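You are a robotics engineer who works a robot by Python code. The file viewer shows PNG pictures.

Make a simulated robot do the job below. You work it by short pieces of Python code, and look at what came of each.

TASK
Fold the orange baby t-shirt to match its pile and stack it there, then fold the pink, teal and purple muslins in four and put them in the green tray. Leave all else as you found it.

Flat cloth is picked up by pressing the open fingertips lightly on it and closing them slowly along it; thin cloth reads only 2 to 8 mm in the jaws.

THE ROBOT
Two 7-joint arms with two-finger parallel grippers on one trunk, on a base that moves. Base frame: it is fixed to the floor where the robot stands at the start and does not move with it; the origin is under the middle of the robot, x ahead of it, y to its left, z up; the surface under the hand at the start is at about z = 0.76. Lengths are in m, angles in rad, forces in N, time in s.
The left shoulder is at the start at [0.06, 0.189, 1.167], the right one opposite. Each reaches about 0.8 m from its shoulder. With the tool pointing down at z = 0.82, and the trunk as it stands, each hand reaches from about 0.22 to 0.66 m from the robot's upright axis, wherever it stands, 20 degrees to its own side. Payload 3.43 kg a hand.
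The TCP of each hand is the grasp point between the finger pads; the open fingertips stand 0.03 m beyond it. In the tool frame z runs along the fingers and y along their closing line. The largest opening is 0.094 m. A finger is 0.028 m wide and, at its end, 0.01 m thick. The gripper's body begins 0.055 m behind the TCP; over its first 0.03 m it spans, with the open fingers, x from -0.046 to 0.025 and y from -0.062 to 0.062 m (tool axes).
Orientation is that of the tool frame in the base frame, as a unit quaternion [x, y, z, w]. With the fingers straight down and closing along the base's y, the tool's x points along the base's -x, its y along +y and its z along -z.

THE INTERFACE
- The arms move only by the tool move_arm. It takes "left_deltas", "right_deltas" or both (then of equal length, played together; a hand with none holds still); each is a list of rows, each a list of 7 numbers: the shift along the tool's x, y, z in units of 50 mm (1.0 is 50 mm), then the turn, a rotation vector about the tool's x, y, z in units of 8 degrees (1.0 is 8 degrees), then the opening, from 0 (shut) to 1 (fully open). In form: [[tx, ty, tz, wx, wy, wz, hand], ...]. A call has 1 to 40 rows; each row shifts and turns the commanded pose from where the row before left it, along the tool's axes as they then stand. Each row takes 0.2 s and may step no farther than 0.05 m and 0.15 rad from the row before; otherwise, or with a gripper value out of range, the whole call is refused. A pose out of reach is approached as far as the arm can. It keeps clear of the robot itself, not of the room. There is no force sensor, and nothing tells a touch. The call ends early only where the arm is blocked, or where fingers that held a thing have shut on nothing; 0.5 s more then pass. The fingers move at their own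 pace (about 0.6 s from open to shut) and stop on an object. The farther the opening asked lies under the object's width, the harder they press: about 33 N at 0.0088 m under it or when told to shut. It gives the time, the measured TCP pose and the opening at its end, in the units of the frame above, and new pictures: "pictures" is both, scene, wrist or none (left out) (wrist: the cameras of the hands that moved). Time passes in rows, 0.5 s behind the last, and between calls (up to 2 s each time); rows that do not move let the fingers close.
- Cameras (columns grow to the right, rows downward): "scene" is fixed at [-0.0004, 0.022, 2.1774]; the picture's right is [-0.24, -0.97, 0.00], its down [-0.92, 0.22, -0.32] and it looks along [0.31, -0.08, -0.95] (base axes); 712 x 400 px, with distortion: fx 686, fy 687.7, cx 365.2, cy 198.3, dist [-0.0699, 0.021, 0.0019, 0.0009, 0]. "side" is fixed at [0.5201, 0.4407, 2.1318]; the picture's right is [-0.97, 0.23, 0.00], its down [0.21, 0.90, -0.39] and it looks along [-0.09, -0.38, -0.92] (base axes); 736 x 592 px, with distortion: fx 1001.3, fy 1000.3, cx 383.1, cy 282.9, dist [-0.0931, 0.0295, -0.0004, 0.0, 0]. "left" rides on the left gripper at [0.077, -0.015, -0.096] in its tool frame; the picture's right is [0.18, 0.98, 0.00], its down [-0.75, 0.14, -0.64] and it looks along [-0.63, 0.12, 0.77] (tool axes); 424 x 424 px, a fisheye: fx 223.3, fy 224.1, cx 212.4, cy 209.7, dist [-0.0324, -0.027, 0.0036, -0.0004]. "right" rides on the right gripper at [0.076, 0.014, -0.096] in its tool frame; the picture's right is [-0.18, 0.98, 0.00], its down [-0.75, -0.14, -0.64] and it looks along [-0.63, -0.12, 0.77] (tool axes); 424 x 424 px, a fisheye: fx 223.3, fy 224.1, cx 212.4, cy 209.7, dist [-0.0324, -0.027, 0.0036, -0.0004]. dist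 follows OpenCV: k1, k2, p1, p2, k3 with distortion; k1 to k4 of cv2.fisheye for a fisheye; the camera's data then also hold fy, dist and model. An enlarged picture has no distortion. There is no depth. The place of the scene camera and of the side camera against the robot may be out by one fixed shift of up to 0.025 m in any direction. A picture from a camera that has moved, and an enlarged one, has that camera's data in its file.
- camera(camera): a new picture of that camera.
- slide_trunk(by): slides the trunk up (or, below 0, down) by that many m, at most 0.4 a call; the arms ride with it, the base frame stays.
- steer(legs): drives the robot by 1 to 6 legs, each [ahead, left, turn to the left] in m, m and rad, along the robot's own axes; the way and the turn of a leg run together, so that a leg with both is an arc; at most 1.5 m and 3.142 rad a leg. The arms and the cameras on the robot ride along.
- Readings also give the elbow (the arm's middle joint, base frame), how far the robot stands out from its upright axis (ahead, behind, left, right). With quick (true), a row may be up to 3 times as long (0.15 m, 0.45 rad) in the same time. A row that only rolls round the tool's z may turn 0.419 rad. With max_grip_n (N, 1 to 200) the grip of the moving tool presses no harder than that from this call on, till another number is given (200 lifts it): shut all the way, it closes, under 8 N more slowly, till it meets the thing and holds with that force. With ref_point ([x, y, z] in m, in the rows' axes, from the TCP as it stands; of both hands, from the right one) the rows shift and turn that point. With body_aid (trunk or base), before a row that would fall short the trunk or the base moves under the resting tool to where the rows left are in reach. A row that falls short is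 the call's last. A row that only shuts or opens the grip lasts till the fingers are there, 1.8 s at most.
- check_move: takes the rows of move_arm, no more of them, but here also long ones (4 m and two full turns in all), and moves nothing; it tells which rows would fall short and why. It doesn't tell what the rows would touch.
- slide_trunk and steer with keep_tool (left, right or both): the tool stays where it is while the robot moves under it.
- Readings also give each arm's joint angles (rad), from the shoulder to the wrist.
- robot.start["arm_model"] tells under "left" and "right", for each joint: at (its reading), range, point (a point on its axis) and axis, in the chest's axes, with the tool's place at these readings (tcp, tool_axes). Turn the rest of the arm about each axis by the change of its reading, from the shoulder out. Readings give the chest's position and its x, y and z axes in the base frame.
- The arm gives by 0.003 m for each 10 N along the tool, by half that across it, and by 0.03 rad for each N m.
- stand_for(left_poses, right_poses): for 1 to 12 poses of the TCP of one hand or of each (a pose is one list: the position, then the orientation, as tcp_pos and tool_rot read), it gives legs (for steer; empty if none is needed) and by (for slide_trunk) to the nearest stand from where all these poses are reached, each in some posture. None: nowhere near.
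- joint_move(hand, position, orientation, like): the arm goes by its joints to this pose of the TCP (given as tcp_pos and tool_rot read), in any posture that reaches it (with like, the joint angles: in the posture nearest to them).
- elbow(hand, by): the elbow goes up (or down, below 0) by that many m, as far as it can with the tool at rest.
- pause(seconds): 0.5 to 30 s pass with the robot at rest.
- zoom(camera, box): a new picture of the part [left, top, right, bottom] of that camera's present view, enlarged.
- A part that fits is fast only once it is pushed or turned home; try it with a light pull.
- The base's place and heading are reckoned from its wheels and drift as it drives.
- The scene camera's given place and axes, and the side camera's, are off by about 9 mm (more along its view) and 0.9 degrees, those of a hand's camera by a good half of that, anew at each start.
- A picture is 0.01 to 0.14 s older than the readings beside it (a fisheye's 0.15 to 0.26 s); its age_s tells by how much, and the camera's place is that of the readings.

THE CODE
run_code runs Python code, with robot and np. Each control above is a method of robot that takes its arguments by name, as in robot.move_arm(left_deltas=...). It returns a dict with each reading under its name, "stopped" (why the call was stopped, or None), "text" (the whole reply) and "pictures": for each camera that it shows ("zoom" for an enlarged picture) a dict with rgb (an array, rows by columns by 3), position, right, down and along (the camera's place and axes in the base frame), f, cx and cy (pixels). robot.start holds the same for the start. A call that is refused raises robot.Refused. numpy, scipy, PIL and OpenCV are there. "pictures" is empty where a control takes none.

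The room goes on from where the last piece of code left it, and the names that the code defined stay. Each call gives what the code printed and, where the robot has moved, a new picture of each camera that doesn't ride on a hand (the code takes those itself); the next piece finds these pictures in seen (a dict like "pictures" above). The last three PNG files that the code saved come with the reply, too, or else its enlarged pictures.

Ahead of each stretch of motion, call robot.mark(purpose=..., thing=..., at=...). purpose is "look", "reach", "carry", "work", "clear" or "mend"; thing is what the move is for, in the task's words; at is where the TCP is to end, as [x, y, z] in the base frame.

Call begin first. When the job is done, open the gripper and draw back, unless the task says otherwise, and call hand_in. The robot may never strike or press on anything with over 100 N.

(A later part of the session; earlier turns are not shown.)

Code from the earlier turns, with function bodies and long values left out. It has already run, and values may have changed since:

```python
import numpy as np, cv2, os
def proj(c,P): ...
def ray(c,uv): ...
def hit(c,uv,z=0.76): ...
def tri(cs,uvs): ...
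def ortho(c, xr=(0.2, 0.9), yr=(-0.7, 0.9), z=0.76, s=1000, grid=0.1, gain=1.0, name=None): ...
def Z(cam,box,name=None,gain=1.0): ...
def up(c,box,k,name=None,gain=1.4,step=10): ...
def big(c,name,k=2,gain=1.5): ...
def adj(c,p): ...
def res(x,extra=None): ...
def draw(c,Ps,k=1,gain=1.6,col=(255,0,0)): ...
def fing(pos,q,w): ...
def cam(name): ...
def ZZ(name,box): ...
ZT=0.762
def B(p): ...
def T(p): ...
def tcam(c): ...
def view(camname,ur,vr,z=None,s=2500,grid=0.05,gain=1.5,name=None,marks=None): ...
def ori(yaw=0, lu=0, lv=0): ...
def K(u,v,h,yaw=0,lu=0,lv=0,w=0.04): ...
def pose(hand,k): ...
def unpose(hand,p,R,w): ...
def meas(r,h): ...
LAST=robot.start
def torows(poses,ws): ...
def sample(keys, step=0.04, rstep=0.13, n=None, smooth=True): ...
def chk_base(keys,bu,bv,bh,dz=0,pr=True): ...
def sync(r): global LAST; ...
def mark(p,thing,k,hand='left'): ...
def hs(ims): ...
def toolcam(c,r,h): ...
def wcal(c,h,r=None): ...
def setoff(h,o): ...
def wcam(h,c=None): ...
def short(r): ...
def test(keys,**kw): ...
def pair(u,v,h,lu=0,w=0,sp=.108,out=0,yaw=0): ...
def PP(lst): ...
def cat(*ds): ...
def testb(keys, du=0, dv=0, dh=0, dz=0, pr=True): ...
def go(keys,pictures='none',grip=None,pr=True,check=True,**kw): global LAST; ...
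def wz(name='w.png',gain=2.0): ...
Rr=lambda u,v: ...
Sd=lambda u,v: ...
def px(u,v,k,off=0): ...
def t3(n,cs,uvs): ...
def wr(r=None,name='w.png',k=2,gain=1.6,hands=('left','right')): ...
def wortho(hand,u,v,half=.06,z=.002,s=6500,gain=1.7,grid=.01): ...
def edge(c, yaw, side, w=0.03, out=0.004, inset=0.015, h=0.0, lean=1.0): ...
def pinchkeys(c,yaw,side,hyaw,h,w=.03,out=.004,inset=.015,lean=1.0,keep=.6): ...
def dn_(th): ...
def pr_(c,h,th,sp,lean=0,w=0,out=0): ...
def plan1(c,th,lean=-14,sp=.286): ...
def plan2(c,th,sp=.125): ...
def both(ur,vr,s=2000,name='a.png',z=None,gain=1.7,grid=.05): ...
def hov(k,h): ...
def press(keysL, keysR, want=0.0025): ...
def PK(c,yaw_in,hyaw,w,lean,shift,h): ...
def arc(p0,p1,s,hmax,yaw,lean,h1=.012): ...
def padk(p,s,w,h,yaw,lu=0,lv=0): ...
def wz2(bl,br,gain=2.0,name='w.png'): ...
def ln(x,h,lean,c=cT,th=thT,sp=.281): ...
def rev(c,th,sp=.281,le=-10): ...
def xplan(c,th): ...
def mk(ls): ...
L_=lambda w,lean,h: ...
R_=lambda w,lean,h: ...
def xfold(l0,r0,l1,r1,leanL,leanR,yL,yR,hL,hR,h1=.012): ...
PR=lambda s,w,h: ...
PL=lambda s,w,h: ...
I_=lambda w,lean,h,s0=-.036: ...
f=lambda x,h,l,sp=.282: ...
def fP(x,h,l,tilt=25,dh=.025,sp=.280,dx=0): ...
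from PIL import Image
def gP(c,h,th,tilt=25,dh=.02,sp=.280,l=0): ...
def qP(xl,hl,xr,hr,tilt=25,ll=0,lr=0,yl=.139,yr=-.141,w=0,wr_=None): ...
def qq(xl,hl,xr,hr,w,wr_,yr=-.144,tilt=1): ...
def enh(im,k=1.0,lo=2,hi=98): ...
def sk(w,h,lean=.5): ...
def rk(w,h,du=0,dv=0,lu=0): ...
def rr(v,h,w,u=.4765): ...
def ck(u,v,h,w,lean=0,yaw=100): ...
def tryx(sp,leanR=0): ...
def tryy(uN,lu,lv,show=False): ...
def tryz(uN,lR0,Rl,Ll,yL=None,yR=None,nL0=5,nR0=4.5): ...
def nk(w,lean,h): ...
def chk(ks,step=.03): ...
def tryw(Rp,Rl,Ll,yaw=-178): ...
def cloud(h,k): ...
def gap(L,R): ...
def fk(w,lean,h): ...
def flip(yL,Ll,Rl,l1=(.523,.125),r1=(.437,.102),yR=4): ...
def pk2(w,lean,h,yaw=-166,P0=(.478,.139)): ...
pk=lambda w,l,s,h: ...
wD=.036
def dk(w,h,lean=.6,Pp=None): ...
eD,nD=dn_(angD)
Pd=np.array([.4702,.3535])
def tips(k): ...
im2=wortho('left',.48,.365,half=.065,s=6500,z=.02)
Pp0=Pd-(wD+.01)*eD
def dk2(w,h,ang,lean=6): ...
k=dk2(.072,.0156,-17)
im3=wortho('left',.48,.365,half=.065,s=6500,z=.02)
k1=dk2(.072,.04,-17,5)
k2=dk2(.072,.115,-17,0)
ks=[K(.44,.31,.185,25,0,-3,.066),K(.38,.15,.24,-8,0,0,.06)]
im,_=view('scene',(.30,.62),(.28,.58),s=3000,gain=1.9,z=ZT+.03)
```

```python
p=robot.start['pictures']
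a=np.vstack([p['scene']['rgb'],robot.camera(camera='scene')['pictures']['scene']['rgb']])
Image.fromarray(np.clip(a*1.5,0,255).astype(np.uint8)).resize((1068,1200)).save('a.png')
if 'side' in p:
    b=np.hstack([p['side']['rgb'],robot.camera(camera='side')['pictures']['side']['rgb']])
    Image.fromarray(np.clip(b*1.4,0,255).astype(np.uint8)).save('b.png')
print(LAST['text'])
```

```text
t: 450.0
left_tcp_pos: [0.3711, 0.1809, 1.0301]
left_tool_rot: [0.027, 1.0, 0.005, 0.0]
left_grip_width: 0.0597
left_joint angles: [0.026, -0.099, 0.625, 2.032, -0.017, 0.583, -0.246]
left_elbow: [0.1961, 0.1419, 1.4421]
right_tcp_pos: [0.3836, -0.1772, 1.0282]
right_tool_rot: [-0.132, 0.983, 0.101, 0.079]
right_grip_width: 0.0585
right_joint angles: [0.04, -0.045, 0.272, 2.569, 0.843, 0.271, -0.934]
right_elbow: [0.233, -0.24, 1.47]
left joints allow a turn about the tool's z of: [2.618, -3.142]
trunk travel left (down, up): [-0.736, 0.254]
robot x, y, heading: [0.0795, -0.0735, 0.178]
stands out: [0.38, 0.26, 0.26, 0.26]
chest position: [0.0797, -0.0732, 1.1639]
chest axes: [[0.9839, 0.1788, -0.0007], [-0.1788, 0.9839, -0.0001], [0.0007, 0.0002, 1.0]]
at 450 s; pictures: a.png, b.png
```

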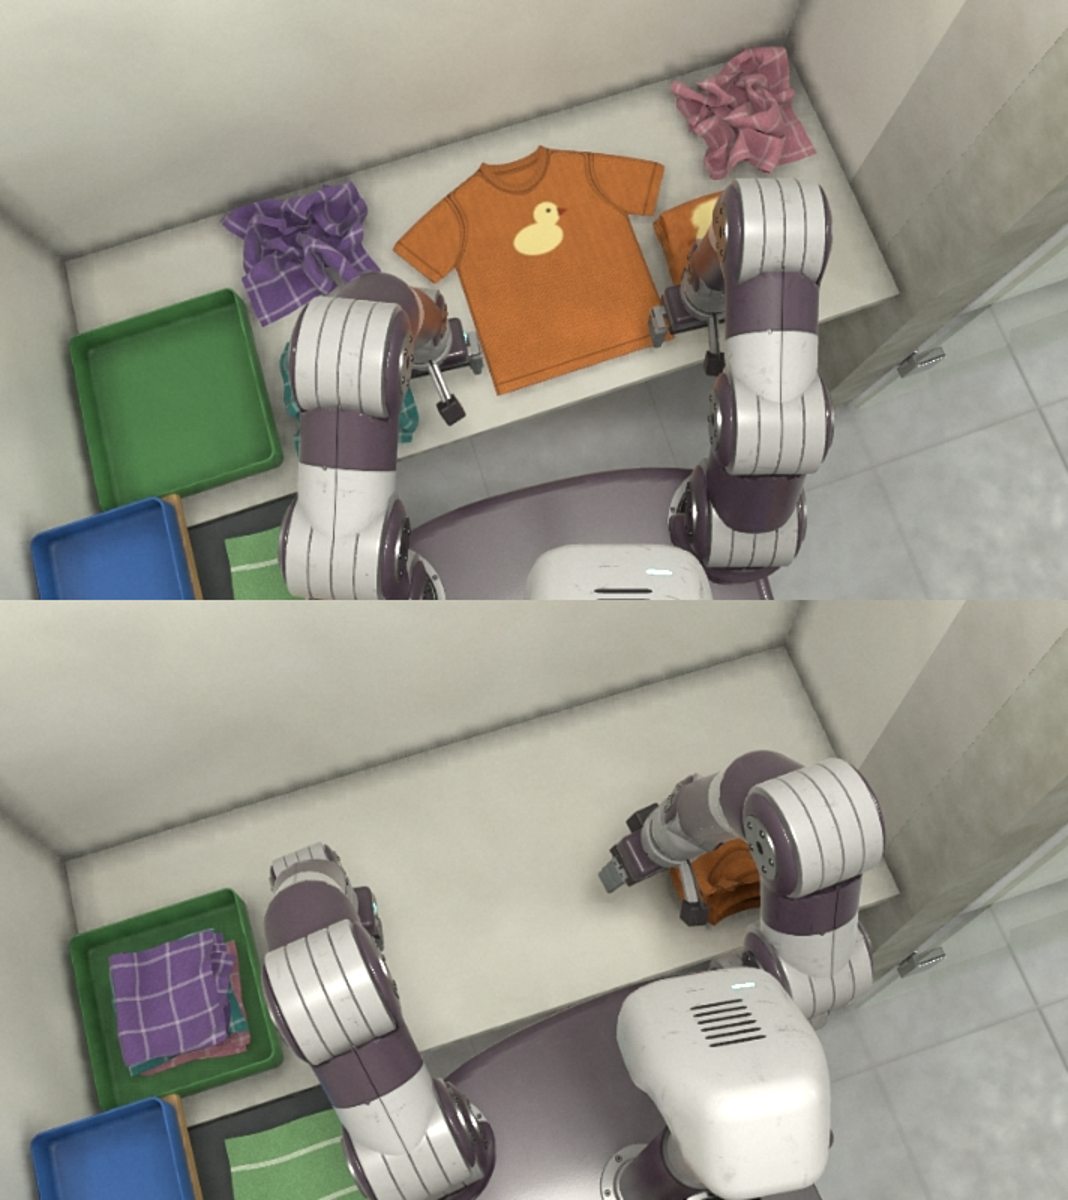

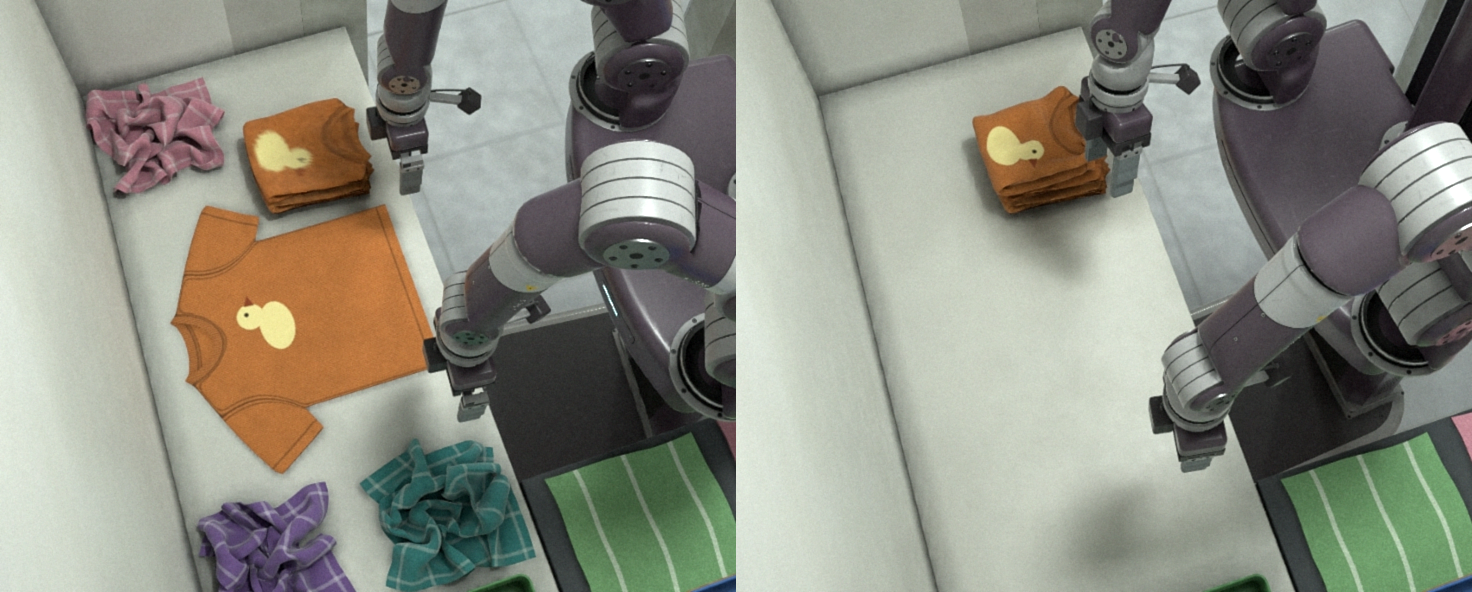

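Request:
hand_in()

```text
Handed in.
```

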